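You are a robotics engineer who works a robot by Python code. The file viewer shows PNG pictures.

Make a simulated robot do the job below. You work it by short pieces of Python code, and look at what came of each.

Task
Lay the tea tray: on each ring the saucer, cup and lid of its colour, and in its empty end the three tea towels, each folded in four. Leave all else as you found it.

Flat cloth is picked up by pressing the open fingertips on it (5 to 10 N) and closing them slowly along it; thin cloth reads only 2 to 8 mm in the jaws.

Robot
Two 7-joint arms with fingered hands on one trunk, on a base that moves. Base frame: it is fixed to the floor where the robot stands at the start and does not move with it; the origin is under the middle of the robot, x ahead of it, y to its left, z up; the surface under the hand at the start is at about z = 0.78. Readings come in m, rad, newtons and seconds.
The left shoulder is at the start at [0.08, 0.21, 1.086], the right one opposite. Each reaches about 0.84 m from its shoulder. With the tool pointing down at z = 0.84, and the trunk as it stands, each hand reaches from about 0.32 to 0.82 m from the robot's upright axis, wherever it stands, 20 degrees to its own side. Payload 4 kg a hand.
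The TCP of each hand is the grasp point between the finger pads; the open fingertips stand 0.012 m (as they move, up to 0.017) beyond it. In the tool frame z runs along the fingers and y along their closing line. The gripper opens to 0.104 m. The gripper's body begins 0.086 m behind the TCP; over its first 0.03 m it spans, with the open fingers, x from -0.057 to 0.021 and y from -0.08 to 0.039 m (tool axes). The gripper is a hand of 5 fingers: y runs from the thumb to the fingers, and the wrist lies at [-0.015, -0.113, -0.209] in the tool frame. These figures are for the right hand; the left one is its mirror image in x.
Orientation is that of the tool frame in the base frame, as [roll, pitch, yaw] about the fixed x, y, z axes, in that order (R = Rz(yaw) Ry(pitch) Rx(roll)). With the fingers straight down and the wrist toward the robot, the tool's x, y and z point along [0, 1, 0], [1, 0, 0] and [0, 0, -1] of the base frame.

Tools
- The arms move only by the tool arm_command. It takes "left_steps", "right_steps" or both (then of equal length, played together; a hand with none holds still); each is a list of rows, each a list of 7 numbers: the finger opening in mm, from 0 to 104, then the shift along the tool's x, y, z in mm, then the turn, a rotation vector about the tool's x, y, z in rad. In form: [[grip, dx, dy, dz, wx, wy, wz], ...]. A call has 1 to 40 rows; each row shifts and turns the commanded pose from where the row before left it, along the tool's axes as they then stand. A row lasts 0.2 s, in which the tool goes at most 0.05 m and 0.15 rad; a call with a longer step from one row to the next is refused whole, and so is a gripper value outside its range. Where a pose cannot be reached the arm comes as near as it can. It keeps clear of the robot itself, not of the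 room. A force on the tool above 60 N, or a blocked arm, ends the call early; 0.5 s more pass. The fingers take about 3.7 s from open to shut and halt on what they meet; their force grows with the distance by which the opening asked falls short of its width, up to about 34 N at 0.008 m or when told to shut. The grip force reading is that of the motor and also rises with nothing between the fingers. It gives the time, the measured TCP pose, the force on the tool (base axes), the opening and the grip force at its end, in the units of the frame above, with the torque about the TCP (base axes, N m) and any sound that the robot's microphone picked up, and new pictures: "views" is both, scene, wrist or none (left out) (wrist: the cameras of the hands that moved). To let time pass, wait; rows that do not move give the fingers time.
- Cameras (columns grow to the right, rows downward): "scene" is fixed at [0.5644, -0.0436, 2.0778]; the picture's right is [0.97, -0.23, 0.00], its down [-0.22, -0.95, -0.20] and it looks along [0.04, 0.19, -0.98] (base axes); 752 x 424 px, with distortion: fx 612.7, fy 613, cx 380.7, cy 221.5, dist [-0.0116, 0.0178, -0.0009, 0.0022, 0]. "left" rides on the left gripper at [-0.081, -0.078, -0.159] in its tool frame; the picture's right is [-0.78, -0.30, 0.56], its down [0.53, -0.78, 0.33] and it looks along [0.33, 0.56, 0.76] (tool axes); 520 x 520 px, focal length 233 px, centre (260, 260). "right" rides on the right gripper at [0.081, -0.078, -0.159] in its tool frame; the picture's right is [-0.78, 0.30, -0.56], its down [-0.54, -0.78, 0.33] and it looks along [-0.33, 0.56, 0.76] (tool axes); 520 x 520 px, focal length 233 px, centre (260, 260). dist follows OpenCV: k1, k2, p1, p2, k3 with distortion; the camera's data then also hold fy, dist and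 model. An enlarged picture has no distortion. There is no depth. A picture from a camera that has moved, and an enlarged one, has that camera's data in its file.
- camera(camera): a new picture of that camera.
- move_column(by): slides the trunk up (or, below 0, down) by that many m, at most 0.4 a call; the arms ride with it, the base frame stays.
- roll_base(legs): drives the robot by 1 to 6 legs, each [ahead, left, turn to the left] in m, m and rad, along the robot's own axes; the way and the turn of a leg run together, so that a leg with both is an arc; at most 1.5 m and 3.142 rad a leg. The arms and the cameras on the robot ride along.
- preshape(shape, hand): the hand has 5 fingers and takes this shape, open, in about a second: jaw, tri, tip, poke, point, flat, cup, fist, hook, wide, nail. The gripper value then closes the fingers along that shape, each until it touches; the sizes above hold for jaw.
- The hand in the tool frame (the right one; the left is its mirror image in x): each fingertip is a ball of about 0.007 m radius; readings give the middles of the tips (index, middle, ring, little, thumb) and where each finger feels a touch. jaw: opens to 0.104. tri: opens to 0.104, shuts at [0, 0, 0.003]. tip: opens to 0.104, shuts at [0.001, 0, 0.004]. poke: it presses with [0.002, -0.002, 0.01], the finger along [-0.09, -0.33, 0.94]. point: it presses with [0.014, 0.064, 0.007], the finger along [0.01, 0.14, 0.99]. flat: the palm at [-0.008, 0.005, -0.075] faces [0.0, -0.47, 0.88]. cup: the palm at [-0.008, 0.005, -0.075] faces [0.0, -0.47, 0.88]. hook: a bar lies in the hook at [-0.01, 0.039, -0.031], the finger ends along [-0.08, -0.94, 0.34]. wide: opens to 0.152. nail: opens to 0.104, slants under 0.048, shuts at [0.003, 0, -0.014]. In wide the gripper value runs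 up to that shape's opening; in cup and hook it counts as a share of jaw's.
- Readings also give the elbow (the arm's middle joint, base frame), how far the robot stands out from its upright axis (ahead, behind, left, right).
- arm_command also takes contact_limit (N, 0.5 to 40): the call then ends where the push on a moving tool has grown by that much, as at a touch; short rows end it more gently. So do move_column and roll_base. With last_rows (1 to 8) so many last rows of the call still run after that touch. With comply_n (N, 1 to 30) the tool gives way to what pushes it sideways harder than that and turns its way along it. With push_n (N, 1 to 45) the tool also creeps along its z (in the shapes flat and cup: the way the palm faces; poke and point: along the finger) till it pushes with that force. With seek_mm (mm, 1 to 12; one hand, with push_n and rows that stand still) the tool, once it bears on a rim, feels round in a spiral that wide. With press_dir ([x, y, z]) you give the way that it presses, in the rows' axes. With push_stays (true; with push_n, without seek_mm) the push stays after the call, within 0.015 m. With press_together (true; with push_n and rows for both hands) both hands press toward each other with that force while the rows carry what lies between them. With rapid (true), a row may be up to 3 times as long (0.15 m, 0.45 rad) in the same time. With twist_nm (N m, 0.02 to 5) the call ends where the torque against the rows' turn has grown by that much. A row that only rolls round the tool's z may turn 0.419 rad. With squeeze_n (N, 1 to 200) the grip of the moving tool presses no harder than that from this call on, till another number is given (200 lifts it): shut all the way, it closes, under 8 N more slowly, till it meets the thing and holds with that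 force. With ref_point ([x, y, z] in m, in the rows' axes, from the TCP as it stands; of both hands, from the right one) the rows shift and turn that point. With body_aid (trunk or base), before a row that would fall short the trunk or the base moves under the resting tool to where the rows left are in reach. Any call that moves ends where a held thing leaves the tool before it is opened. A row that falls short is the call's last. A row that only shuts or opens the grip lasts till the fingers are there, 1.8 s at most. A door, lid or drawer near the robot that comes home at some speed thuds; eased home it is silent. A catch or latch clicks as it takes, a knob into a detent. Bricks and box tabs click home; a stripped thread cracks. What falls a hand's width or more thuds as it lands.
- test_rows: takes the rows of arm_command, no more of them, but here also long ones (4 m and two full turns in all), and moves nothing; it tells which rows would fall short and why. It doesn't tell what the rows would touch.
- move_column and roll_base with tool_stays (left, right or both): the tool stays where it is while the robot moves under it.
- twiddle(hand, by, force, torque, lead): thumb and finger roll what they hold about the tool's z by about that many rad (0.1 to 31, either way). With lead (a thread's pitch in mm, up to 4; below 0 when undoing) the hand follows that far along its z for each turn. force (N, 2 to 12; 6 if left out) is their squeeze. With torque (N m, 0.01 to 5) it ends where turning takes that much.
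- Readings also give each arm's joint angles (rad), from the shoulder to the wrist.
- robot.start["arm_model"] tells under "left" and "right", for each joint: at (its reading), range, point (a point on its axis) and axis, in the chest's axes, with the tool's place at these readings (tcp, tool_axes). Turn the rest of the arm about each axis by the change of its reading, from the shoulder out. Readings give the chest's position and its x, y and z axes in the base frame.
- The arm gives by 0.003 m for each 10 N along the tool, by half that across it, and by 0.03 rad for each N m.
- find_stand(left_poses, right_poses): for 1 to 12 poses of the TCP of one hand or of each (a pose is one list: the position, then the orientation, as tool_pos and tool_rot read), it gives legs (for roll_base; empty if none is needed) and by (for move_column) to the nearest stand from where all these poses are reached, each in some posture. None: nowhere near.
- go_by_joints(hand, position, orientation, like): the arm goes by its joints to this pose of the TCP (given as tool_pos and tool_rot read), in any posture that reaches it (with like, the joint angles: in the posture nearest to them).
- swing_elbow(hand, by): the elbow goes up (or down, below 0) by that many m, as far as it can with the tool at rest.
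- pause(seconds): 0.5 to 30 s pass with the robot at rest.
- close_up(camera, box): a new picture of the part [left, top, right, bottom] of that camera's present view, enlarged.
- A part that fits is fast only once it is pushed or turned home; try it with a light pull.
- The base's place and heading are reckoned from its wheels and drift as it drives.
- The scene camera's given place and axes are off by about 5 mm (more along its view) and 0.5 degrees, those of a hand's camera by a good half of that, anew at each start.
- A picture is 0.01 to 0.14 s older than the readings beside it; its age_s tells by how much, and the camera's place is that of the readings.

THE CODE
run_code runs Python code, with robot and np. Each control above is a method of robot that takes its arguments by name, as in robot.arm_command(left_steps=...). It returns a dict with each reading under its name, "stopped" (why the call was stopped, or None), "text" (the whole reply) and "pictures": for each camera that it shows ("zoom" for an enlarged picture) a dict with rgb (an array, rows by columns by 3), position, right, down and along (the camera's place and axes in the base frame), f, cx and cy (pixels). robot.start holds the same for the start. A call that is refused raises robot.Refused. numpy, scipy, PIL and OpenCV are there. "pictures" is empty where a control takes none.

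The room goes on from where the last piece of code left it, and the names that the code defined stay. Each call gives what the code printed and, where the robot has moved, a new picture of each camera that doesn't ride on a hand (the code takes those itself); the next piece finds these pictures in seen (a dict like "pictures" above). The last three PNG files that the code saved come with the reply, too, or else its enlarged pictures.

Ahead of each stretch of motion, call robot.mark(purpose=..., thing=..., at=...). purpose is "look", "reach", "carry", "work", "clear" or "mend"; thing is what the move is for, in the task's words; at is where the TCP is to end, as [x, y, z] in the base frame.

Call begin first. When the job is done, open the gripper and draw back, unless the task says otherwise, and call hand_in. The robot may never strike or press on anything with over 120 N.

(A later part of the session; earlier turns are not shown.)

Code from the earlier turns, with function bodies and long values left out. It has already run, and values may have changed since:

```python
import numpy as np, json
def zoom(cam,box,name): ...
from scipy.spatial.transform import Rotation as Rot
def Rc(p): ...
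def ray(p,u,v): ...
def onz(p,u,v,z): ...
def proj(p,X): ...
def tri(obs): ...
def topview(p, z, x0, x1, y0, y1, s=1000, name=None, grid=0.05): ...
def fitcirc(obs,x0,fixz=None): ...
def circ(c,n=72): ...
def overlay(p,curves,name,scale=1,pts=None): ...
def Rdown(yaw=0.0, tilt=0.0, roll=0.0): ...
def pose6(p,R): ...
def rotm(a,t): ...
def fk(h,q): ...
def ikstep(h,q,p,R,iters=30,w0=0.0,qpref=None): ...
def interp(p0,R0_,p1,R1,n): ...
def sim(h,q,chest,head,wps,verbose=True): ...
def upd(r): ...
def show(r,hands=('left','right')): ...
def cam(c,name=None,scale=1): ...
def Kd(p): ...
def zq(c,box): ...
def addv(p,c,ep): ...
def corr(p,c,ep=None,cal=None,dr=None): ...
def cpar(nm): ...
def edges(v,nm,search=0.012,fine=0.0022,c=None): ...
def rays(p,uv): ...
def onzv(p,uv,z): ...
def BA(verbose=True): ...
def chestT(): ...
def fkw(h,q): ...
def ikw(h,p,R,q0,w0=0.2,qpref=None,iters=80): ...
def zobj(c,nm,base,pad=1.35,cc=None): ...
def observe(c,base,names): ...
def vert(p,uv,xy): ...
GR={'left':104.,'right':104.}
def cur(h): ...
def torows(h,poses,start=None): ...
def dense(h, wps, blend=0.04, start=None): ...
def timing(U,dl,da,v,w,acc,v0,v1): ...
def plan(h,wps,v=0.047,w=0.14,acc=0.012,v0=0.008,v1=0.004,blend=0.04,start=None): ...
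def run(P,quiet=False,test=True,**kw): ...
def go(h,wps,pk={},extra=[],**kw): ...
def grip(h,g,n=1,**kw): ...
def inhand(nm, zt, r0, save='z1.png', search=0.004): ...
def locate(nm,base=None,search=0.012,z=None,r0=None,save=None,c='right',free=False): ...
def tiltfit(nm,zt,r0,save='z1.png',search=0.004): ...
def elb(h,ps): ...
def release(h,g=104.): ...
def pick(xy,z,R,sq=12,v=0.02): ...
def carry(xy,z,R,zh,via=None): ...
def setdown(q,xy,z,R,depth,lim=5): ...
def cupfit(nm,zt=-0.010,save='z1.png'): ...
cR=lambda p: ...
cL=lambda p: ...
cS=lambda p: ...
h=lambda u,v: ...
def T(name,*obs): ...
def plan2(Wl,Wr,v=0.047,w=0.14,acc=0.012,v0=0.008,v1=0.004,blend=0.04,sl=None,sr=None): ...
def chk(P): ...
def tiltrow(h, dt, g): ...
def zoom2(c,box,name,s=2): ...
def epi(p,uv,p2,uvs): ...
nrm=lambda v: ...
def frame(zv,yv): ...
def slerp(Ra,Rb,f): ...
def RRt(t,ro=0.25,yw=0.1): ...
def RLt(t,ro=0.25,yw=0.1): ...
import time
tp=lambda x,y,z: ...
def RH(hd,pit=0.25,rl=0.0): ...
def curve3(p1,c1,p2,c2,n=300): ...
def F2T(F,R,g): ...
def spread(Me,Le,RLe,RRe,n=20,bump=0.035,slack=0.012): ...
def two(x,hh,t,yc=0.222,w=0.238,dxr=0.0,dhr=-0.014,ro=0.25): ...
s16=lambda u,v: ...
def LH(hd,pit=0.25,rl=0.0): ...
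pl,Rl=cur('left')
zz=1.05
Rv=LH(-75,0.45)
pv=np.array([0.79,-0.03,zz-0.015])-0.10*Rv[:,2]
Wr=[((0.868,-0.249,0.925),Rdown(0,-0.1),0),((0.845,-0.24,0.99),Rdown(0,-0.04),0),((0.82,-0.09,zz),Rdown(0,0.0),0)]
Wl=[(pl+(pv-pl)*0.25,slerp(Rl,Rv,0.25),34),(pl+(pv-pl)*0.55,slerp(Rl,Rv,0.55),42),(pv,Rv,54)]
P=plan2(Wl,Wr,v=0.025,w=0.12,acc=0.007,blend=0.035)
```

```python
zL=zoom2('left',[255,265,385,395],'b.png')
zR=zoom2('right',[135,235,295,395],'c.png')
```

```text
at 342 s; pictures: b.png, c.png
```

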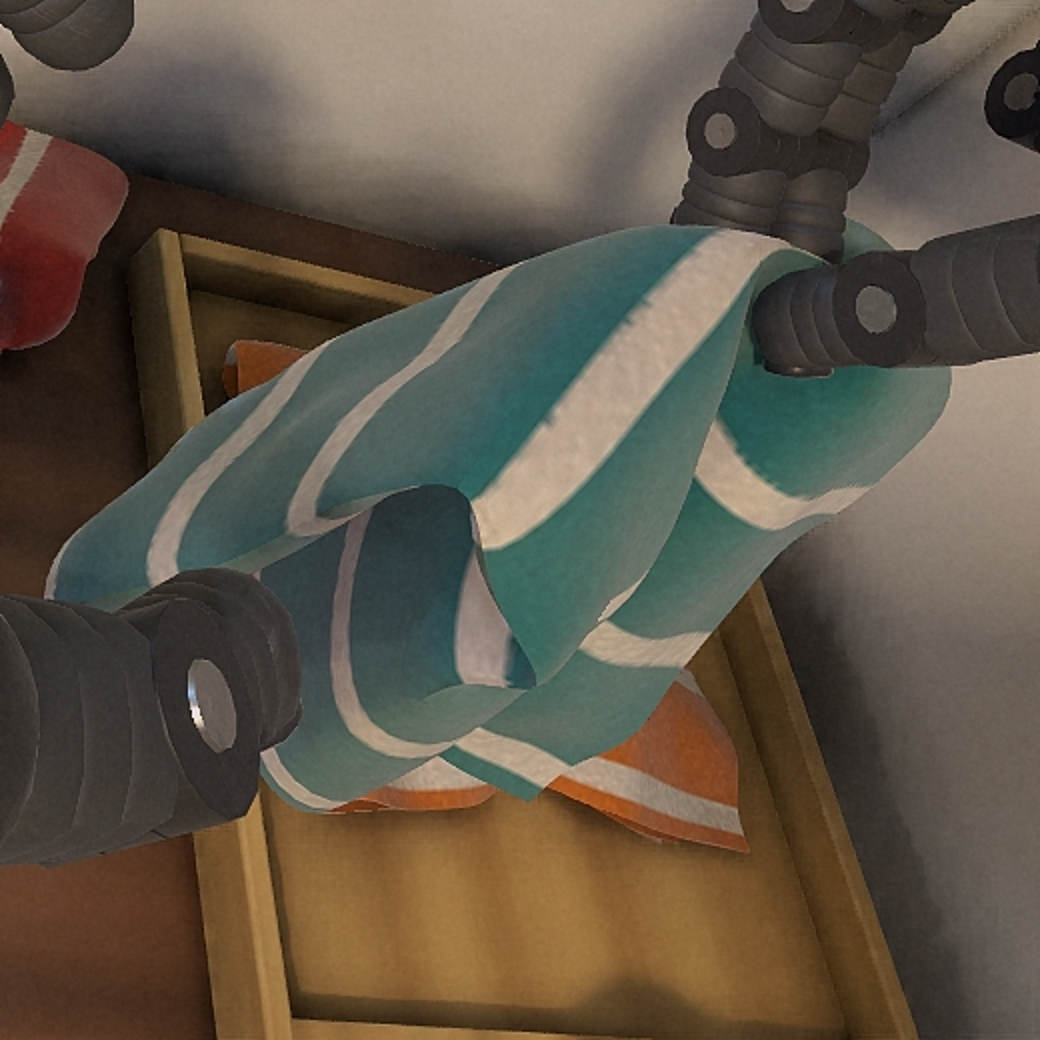

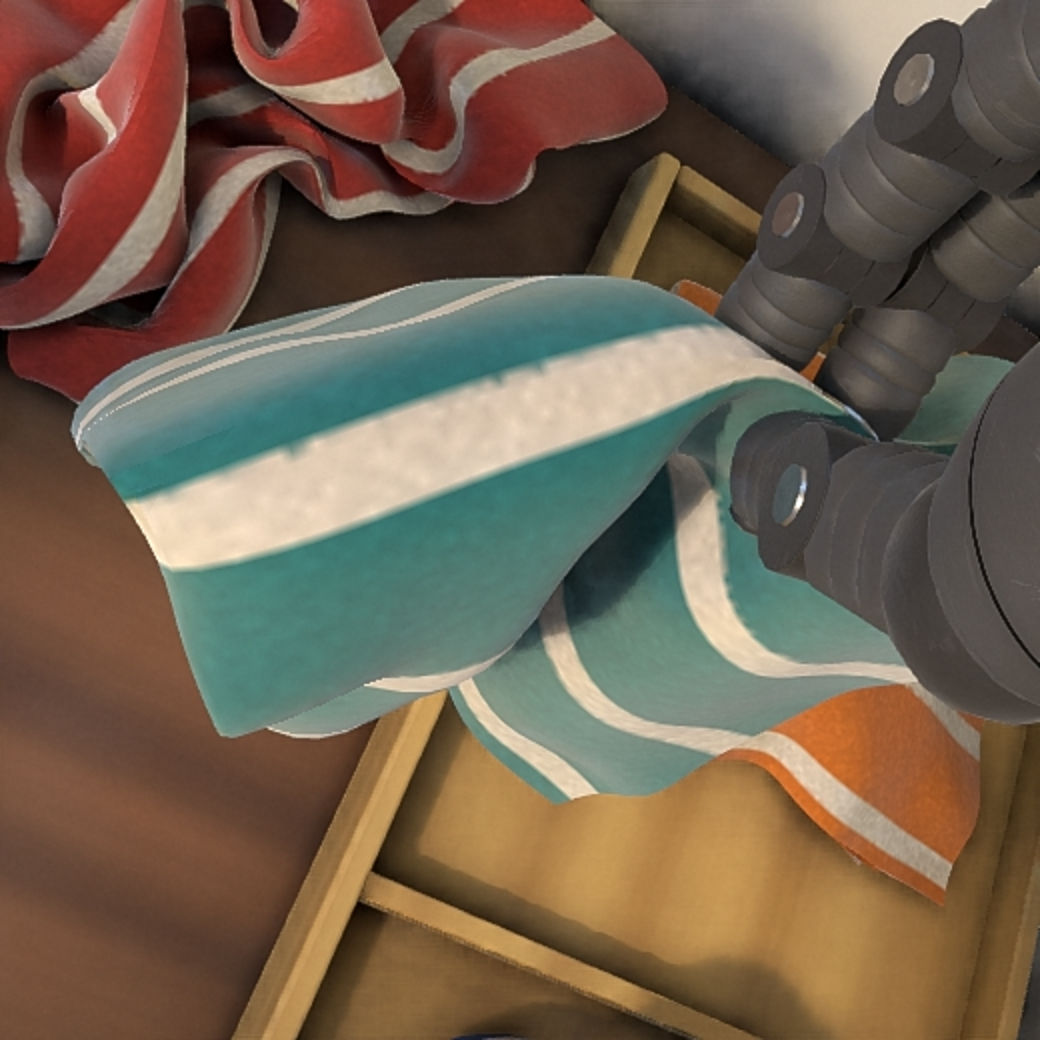

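```python
pr,Rr=cur('right');print(pr)
for nm,a_,b_ in (('K',(535,685),(222,737)),('S',(470,499),(125,500)),('s3 low',(485,549),(165,569)),('fh low left',(47,595),(72,430)),('tube low',(322,812),(320,738)),('B corner',(530,800),(560,804)),('s4 right foot',(712,420),(672,455)),('s4 right',(775,530),(770,680)),('fh s2',(288,525),(78,440))):
    X=T(nm,(zL,h(*a_)),(zR,h(*b_)));print('   rel',(X-pr).round(3))
for z in (0.915,0.925):print((onz(zL,*h(265,765),z)-pr).round(3),(onz(zL,*h(322,812),z)-pr).round(3),(onz(zR,*h(455,690),z)-pr).round(3))
for z in (0.965,0.975):print('s5',[(onz(zL,*h(*q),z)-pr).round(3) for q in ((360,520),(340,650),(365,735),(410,752),(450,745))])
```

```text
[ 0.8207 -0.0902  1.0502]
K [ 0.7669 -0.0538  1.0116] [0.0007, 0.0007]
   rel [-0.054  0.036 -0.039]
S [ 0.7807 -0.028   1.0355] [0.0006, 0.0006]
   rel [-0.04   0.062 -0.015]
s3 low [ 0.7781 -0.0361  1.0273] [0.0009, 0.0009]
   rel [-0.043  0.054 -0.023]
fh low left [ 0.8143 -0.025   0.9196] [0.0023, 0.0023]
   rel [-0.006  0.065 -0.131]
tube low [ 0.7881 -0.0949  0.8997] [0.0014, 0.0014]
   rel [-0.033 -0.005 -0.151]
B corner [ 0.7938 -0.1448  0.9051] [0.0005, 0.0005]
   rel [-0.027 -0.055 -0.145]
s4 right foot [ 0.8131 -0.0885  1.0293] [0.0047, 0.0047]
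   rel [-0.008  0.002 -0.021]
s4 right [ 0.8056 -0.1262  1.0042] [0.0008, 0.0008]
   rel [-0.015 -0.036 -0.046]
fh s2 [ 0.7925 -0.0228  1.0002] [0.0006, 0.0006]
   rel [-0.028  0.067 -0.05 ]
[-0.03   0.019 -0.135] [-0.037  0.007 -0.135] [-0.019 -0.021 -0.135]
[-0.034  0.026 -0.125] [-0.041  0.015 -0.125] [-0.021 -0.018 -0.125]
s5 [array([-0.004,  0.025, -0.085]), array([-0.029,  0.035, -0.085]), array([-0.043,  0.033, -0.085]), array([-0.045,  0.024, -0.085]), array([-0.043,  0.015, -0.085])]
s5 [array([-0.01 ,  0.033, -0.075]), array([-0.034,  0.043, -0.075]), array([-0.048,  0.041, -0.075]), array([-0.049,  0.032, -0.075]), array([-0.048,  0.024, -0.075])]
at 342 s; pictures: none, as the robot has not moved
```

```python
rel=lambda x,y,z:pr+np.array([x,y,z])
R1=LH(-70,0.38);R2=LH(-85,0.38)
W=[(rel(-0.0225,0.0145,-0.075)-0.06*R1[:,2],R1,70),(rel(-0.0235,0.017,-0.075),R1,70)]
P={'left':plan('left',W,v=0.025,acc=0.008,blend=0.03)};chk(P)
r=run(P)
time.sleep(1)
R=cam('right','r.png',2)
zL=zoom2('left',[205,215,385,395],'b.png')
zR=zoom2('right',[115,225,295,405],'c.png')
```

```text
9 rows: every row is in reach
left elbow y 0.35..0.42 zmin 0.92 end [0.56 0.35 0.94] [-0.38  0.77 -0.9   1.37 -0.34 -0.95  2.29] err 0.000
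t 344.0 stopped None
 left pos [0.7969, -0.0736, 0.9752] rot [3.128, 1.192, 1.903] F [2.8, 1.9, 0.3] gap 0.0690 gf 0.0 elb [0.557, 0.355, 0.941] q [-0.382, 0.77, -0.909, 1.368, -0.349, -0.949, 2.295]
 left joints allow a turn about the tool's z of: [0.873, -2.967]
at 344 s; pictures: scene, r.png, b.png, c.png
```

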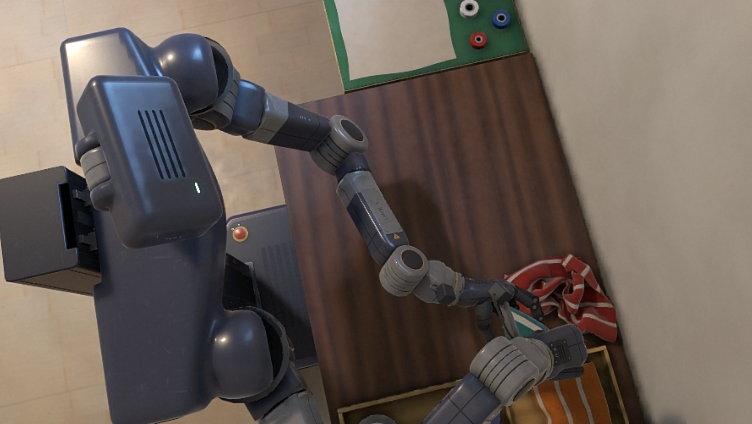

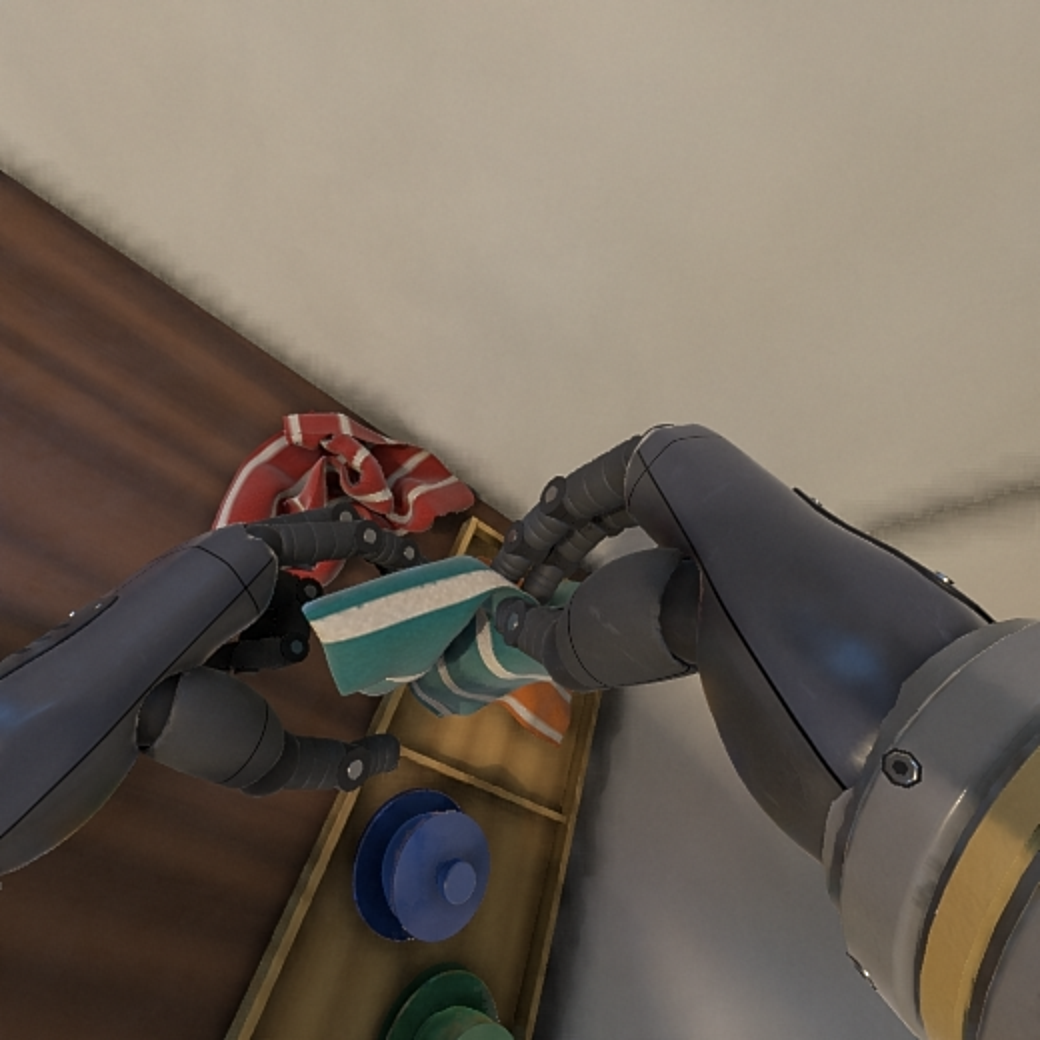

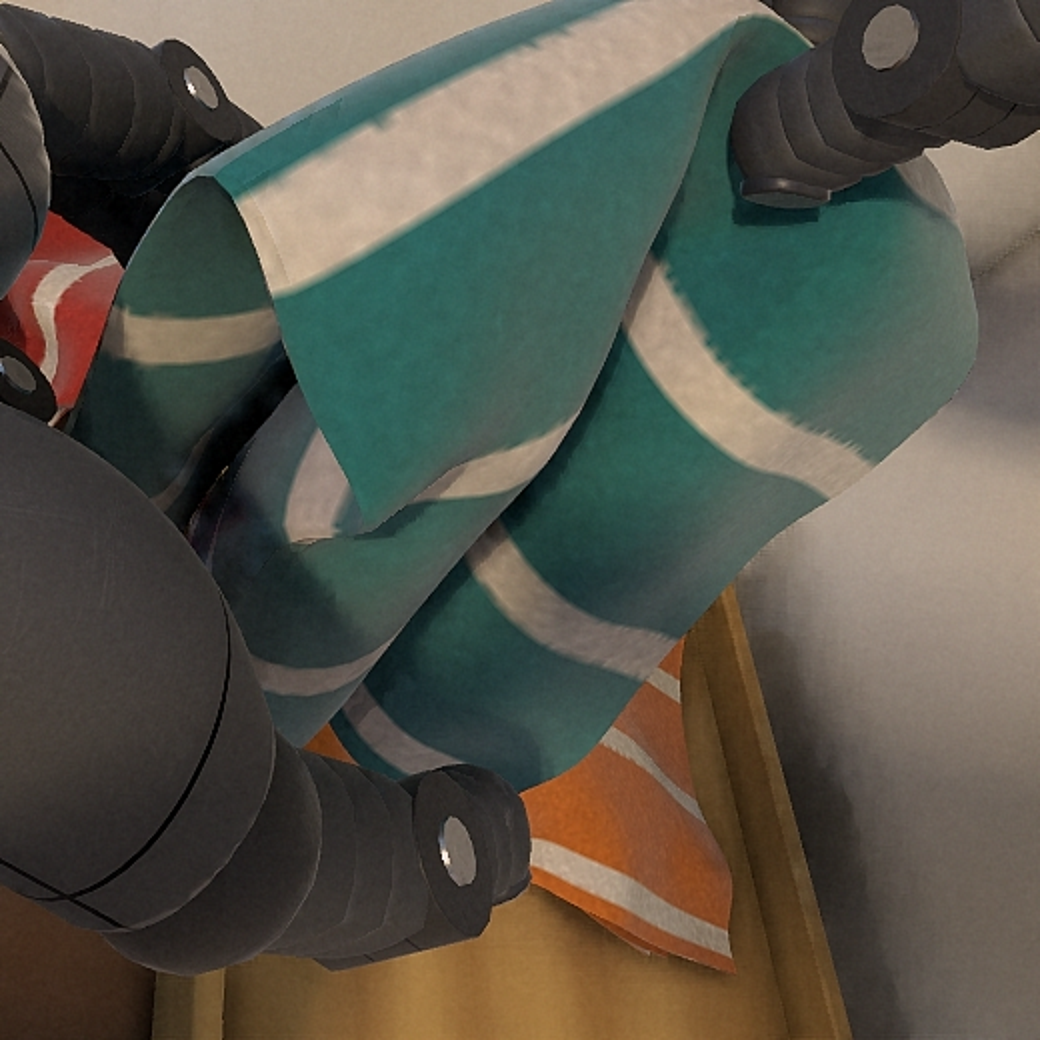

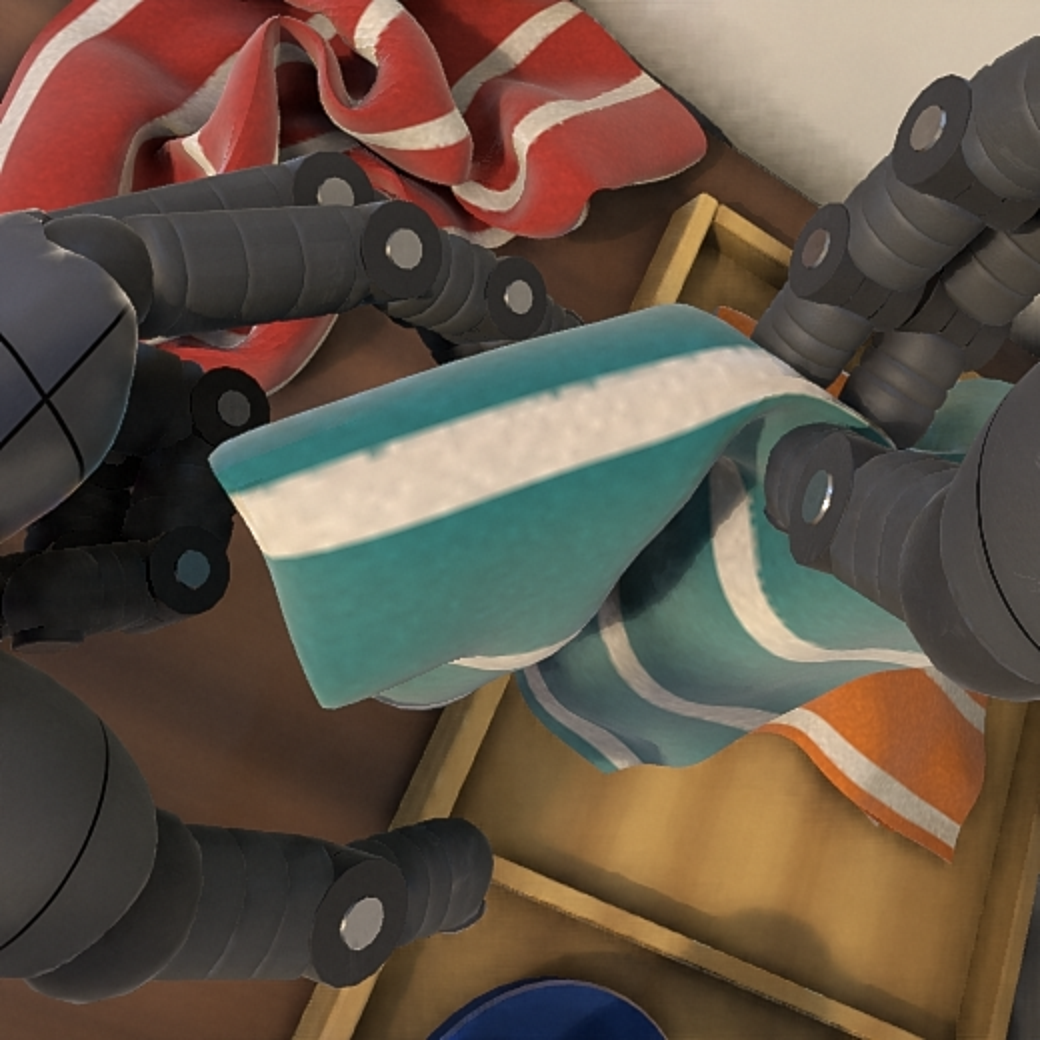

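```python
W=[(rel(-0.013,0.026,-0.075),LH(-75,0.38),38),(rel(-0.006,0.050,-0.072),LH(-82,0.38),14)]
ps=plan('left',W,v=0.004,acc=0.003,v0=0.004,v1=0.003,blend=0.008);print(len(ps),[round(g) for _,_,g in ps])
r=run({'left':ps+[ps[-1]]})
print(r['left_fingertips'])
time.sleep(1)
R=cam('right','r.png',2)
zL=zoom2('left',[205,215,405,415],'b.png')
zR=zoom2('right',[95,215,295,415],'c.png')
```

```text
10 [61, 52, 44, 37, 33, 29, 25, 21, 18, 14]
t 347.1 stopped None
 left pos [0.8151, -0.0399, 0.9785] rot [3.137, 1.194, 1.711] F [2.2, 0.2, -0.8] gap 0.0117 gf 8.3 elb [0.567, 0.407, 0.942] q [-0.126, 0.77, -0.979, 1.433, 0.026, -0.707, 1.957]
 left joints allow a turn about the tool's z of: [5.934, -2.618]
[[-0.0078, 0.0089, 0.003], [0.0083, 0.0082, 0.0012], [0.0248, -0.0071, -0.0593], [0.0364, -0.0067, -0.0653], [-0.0006, -0.0073, -0.0002]]
at 348 s; pictures: scene, r.png, b.png, c.png
```

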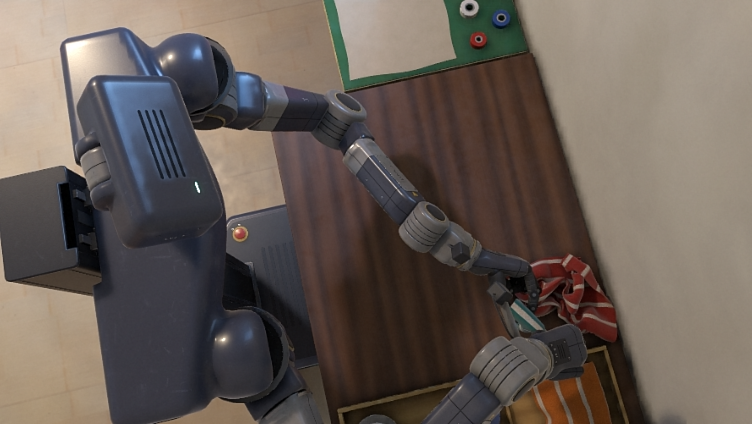

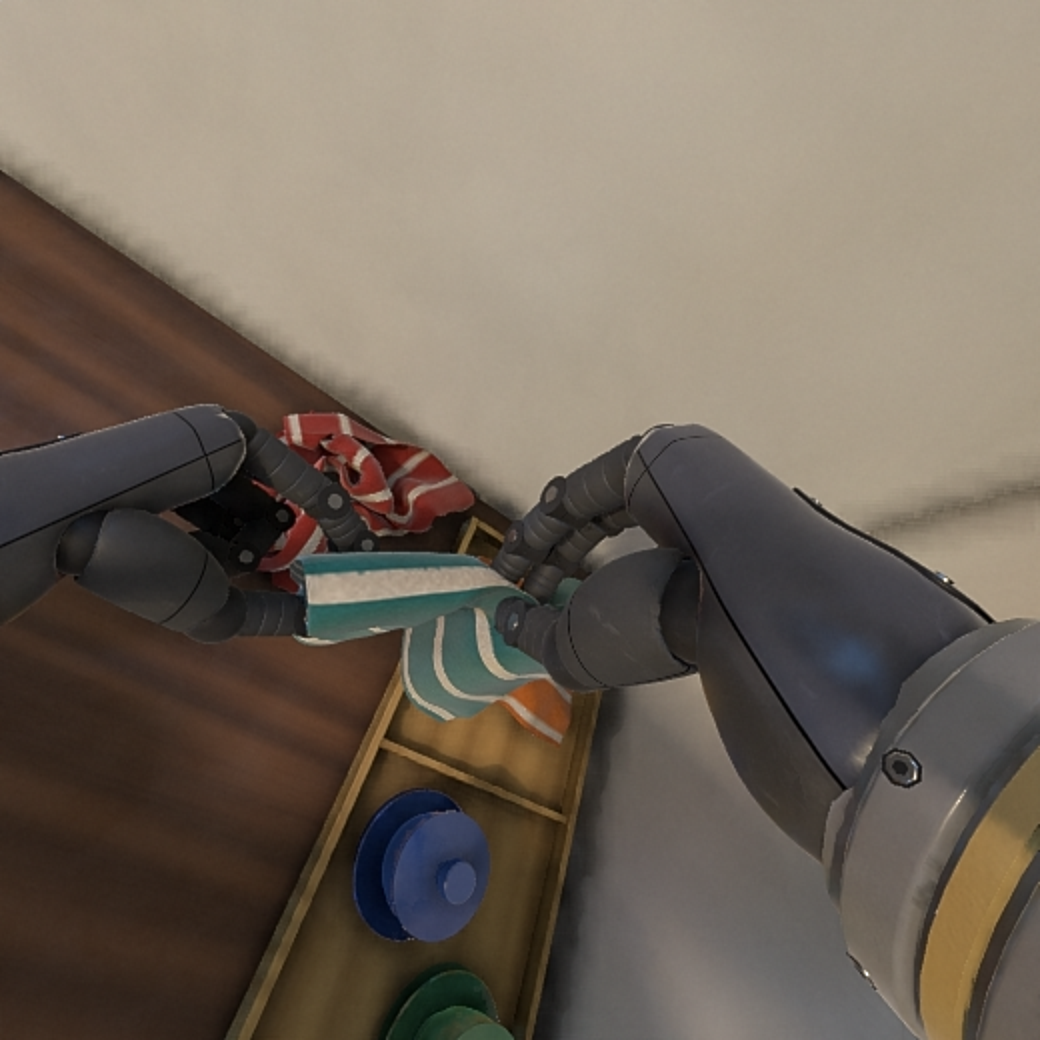

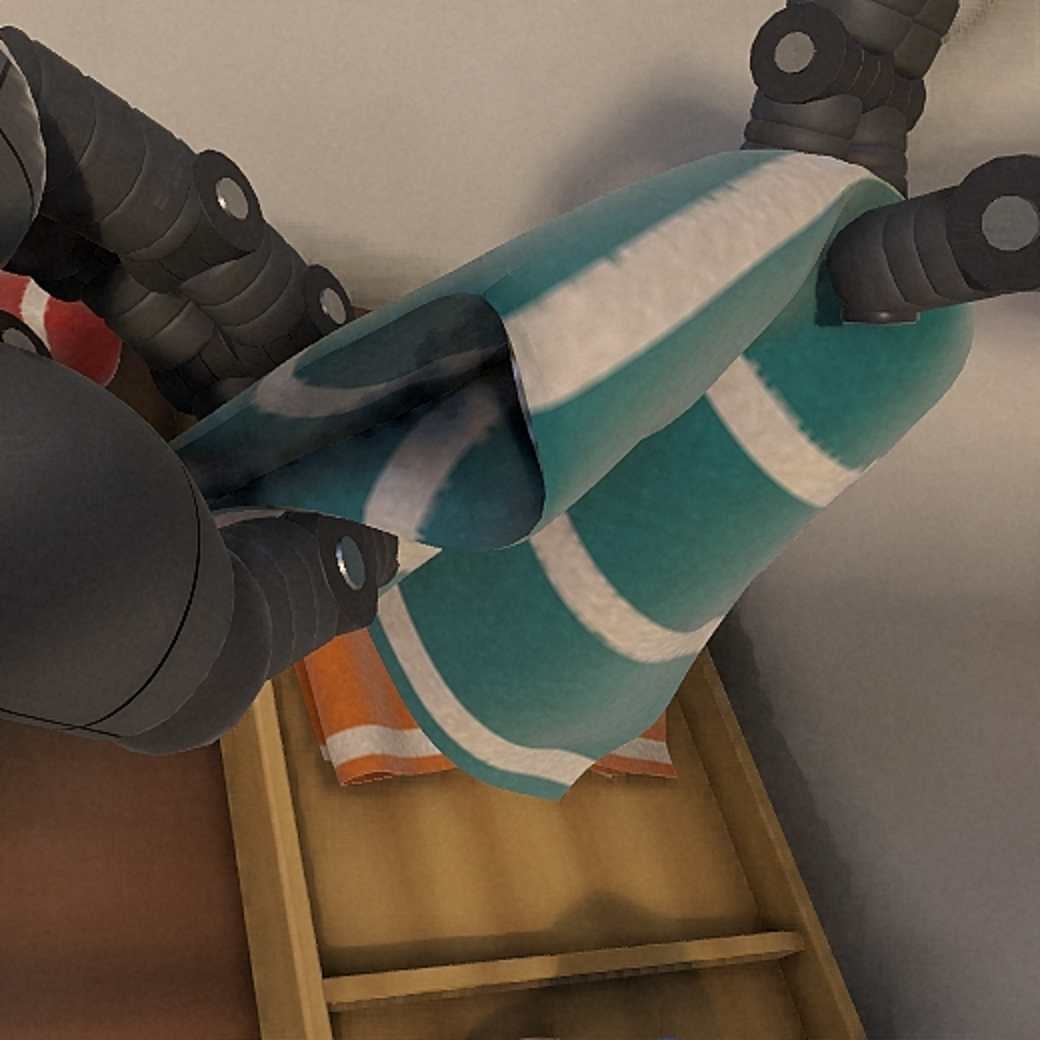

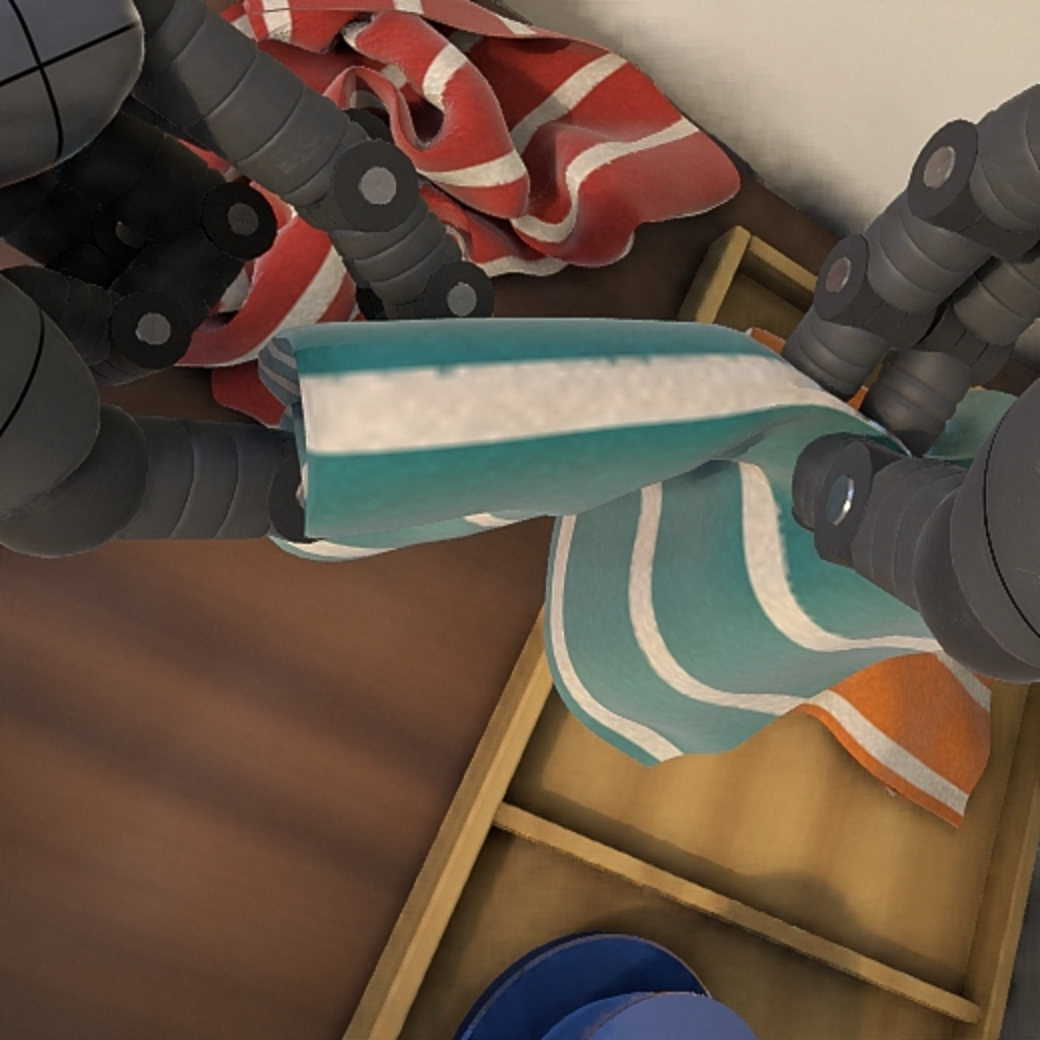

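```python
for nm,a_,b_ in (('S',(478,295),(291,340)),('s3 a',(503,318),(300,376)),('s3 b',(533,414),(307,453)),('K',(543,515),(304,535)),('s4 edge',(365,525),(273,540)),('fh s2',(252,405),(265,360)),('B corner',(563,800),(651,766))):
    X=T(nm,(zL,h(*a_)),(zR,h(*b_)));print('   rel',(X-pr).round(3))
print(cur('left')[0]-pr)
```

```text
S [ 0.7965 -0.0154  1.043 ] [0.0006, 0.0006]
   rel [-0.024  0.075 -0.007]
s3 a [ 0.7937 -0.0184  1.0428] [0.0013, 0.0013]
   rel [-0.027  0.072 -0.007]
s3 b [ 0.7868 -0.0248  1.0368] [0.0011, 0.0011]
   rel [-0.034  0.065 -0.013]
K [ 0.7795 -0.0307  1.0285] [0.0015, 0.0015]
   rel [-0.041  0.06  -0.022]
s4 edge [ 0.7857 -0.0273  1.0054] [0.0062, 0.0062]
   rel [-0.035  0.063 -0.045]
fh s2 [ 0.8062 -0.0138  1.0031] [0.0023, 0.0023]
   rel [-0.014  0.076 -0.047]
B corner [ 0.7889 -0.1448  0.9083] [0.0003, 0.0003]
   rel [-0.032 -0.055 -0.142]
[-0.0056  0.0503 -0.0717]
at 348 s; pictures: none, as the robot has not moved
```

```python
p,R0=cur('left')
ps=[(p,R0,20),(p,R0,22)]
GR['left']=22
ps+=plan('left',[(rel(-0.024,0.056,-0.027),LH(-70,0.38),25)],v=0.01,acc=0.004,v0=0.005,v1=0.004)
GR['left']=14
r=run({'left':ps},quiet=True)
zL=zoom2('left',[205,215,405,415],'a.png')
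r=grip('left',0,squeeze_n=14)
zL=zoom2('left',[205,215,405,415],'b.png')
zR=zoom2('right',[95,215,295,415],'c.png')
```

```text
t 353.8 stopped None
 left pos [0.7969, -0.0339, 1.0231] rot [-3.132, 1.185, 1.925] F [2.4, 0.7, 1.1] gap 0.0000 gf 13.9 elb [0.568, 0.376, 0.946] q [-0.267, 0.794, -0.908, 1.56, -0.201, -1.068, 2.145]
 left_mean force: [2.33, 0.75, 1.13]
 right_mean force: [0.04, 0.39, 0.78]
 left joints allow a turn about the tool's z of: [6.283, -3.142]
 tips [[-0.0105, 0.0029, 0.0041], [0.0076, 0.0054, 0.0051], [0.0253, -0.0066, -0.0603], [0.0363, -0.0082, -0.0663], [-0.0001, -0.0111, 0.004]]
at 354 s; pictures: scene, a.png, b.png, c.png
```

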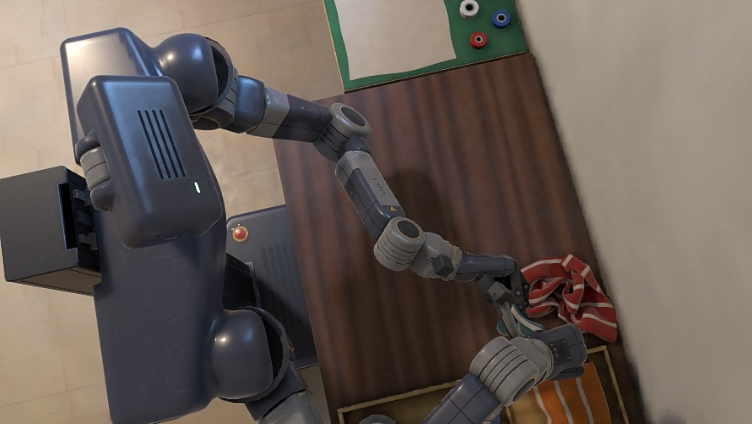

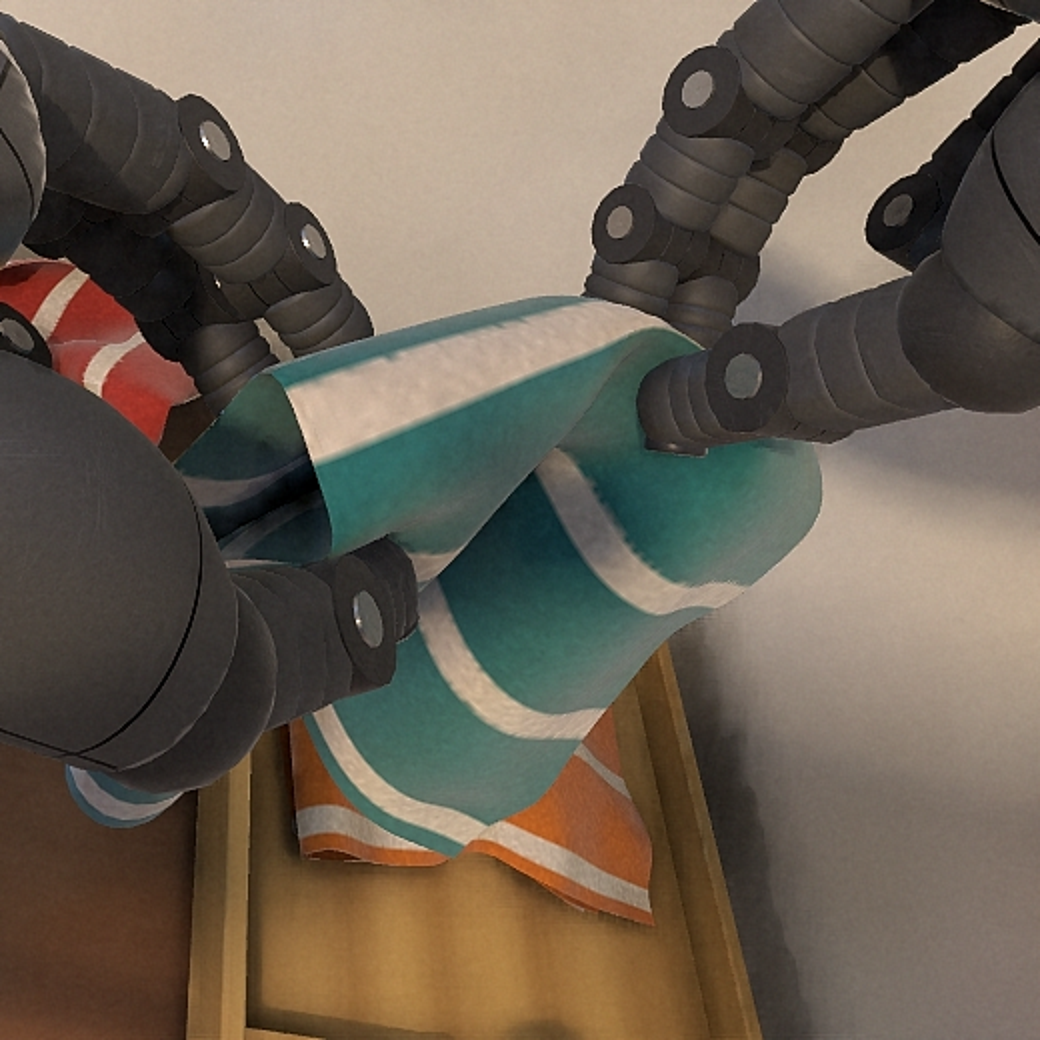

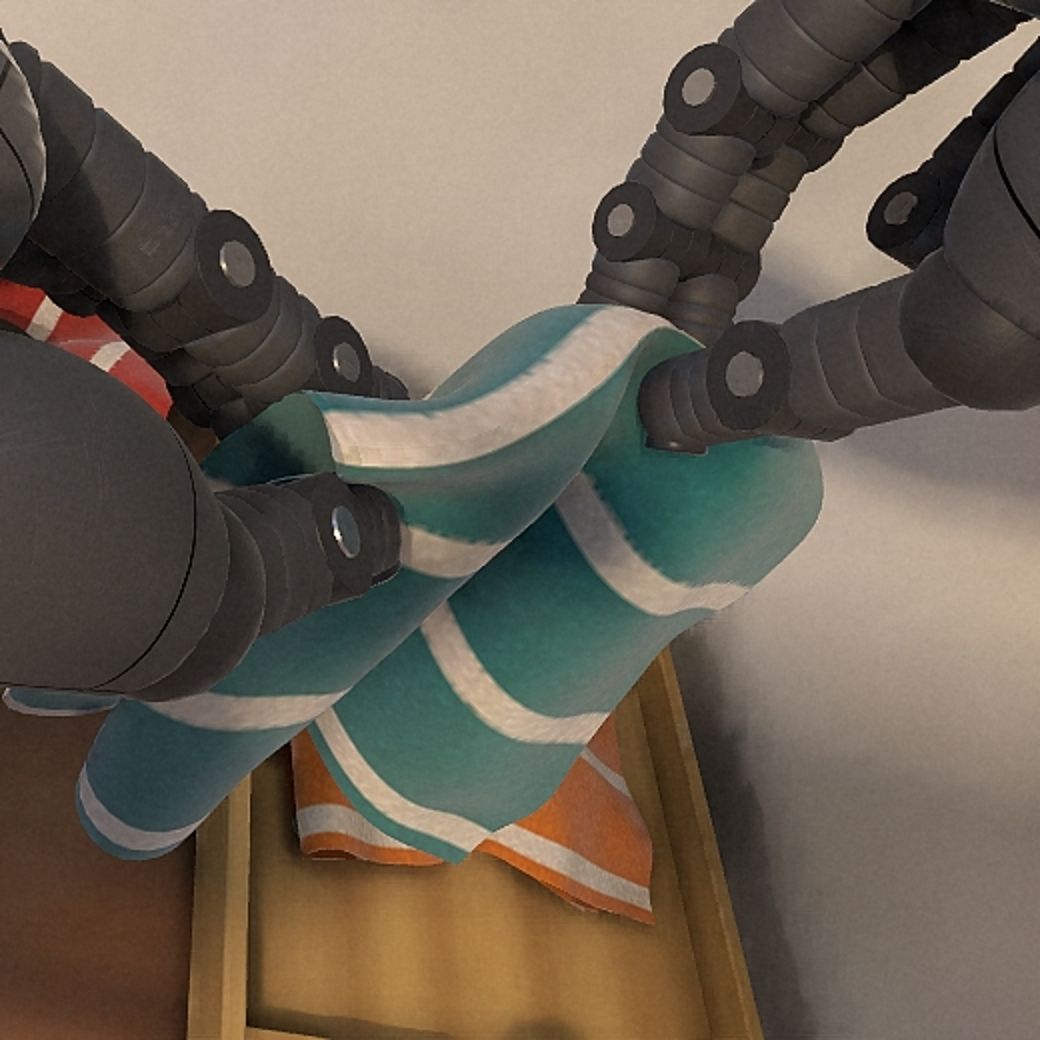

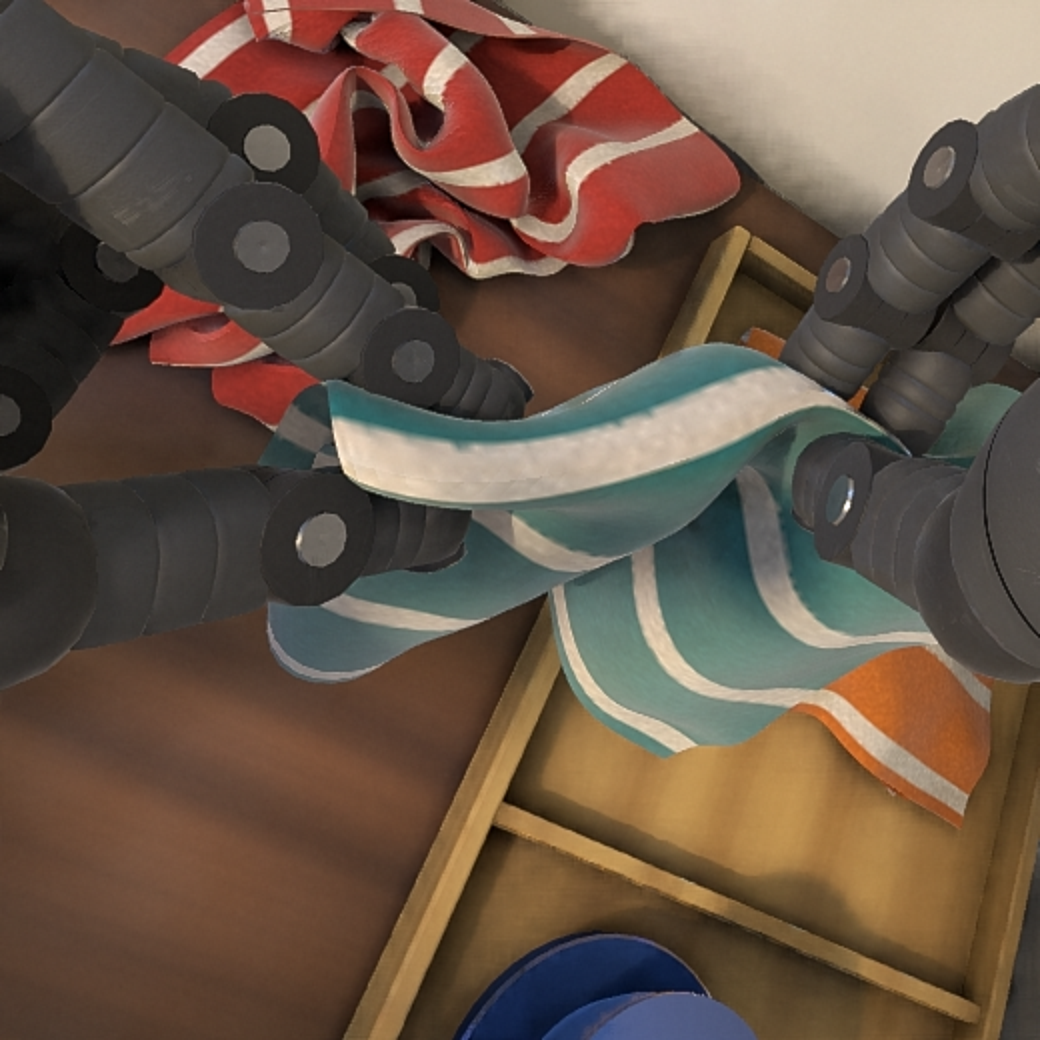

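```python
r=go('left',[(rel(0.003,0.066,-0.012),LH(-92,0.38),0)],pk=dict(v=0.008,w=0.08,acc=0.004,v0=0.004,v1=0.003))
time.sleep(1)
R=cam('right','r.png',2)
zL=zoom2('left',[185,215,405,435],'b.png')
zR=zoom2('right',[95,215,295,415],'c.png')
```

```text
t 356.0 stopped None
 left pos [0.8236, -0.0246, 1.0384] rot [3.137, 1.19, 1.532] F [3.3, 1.6, -1.4] gap 0.0000 gf 13.6 elb [0.604, 0.433, 0.983] q [0.003, 0.955, -1.009, 1.443, 0.553, -0.689, 1.604]
 left joints allow a turn about the tool's z of: [2.094, -2.269]
at 356 s; pictures: scene, r.png, b.png, c.png
```

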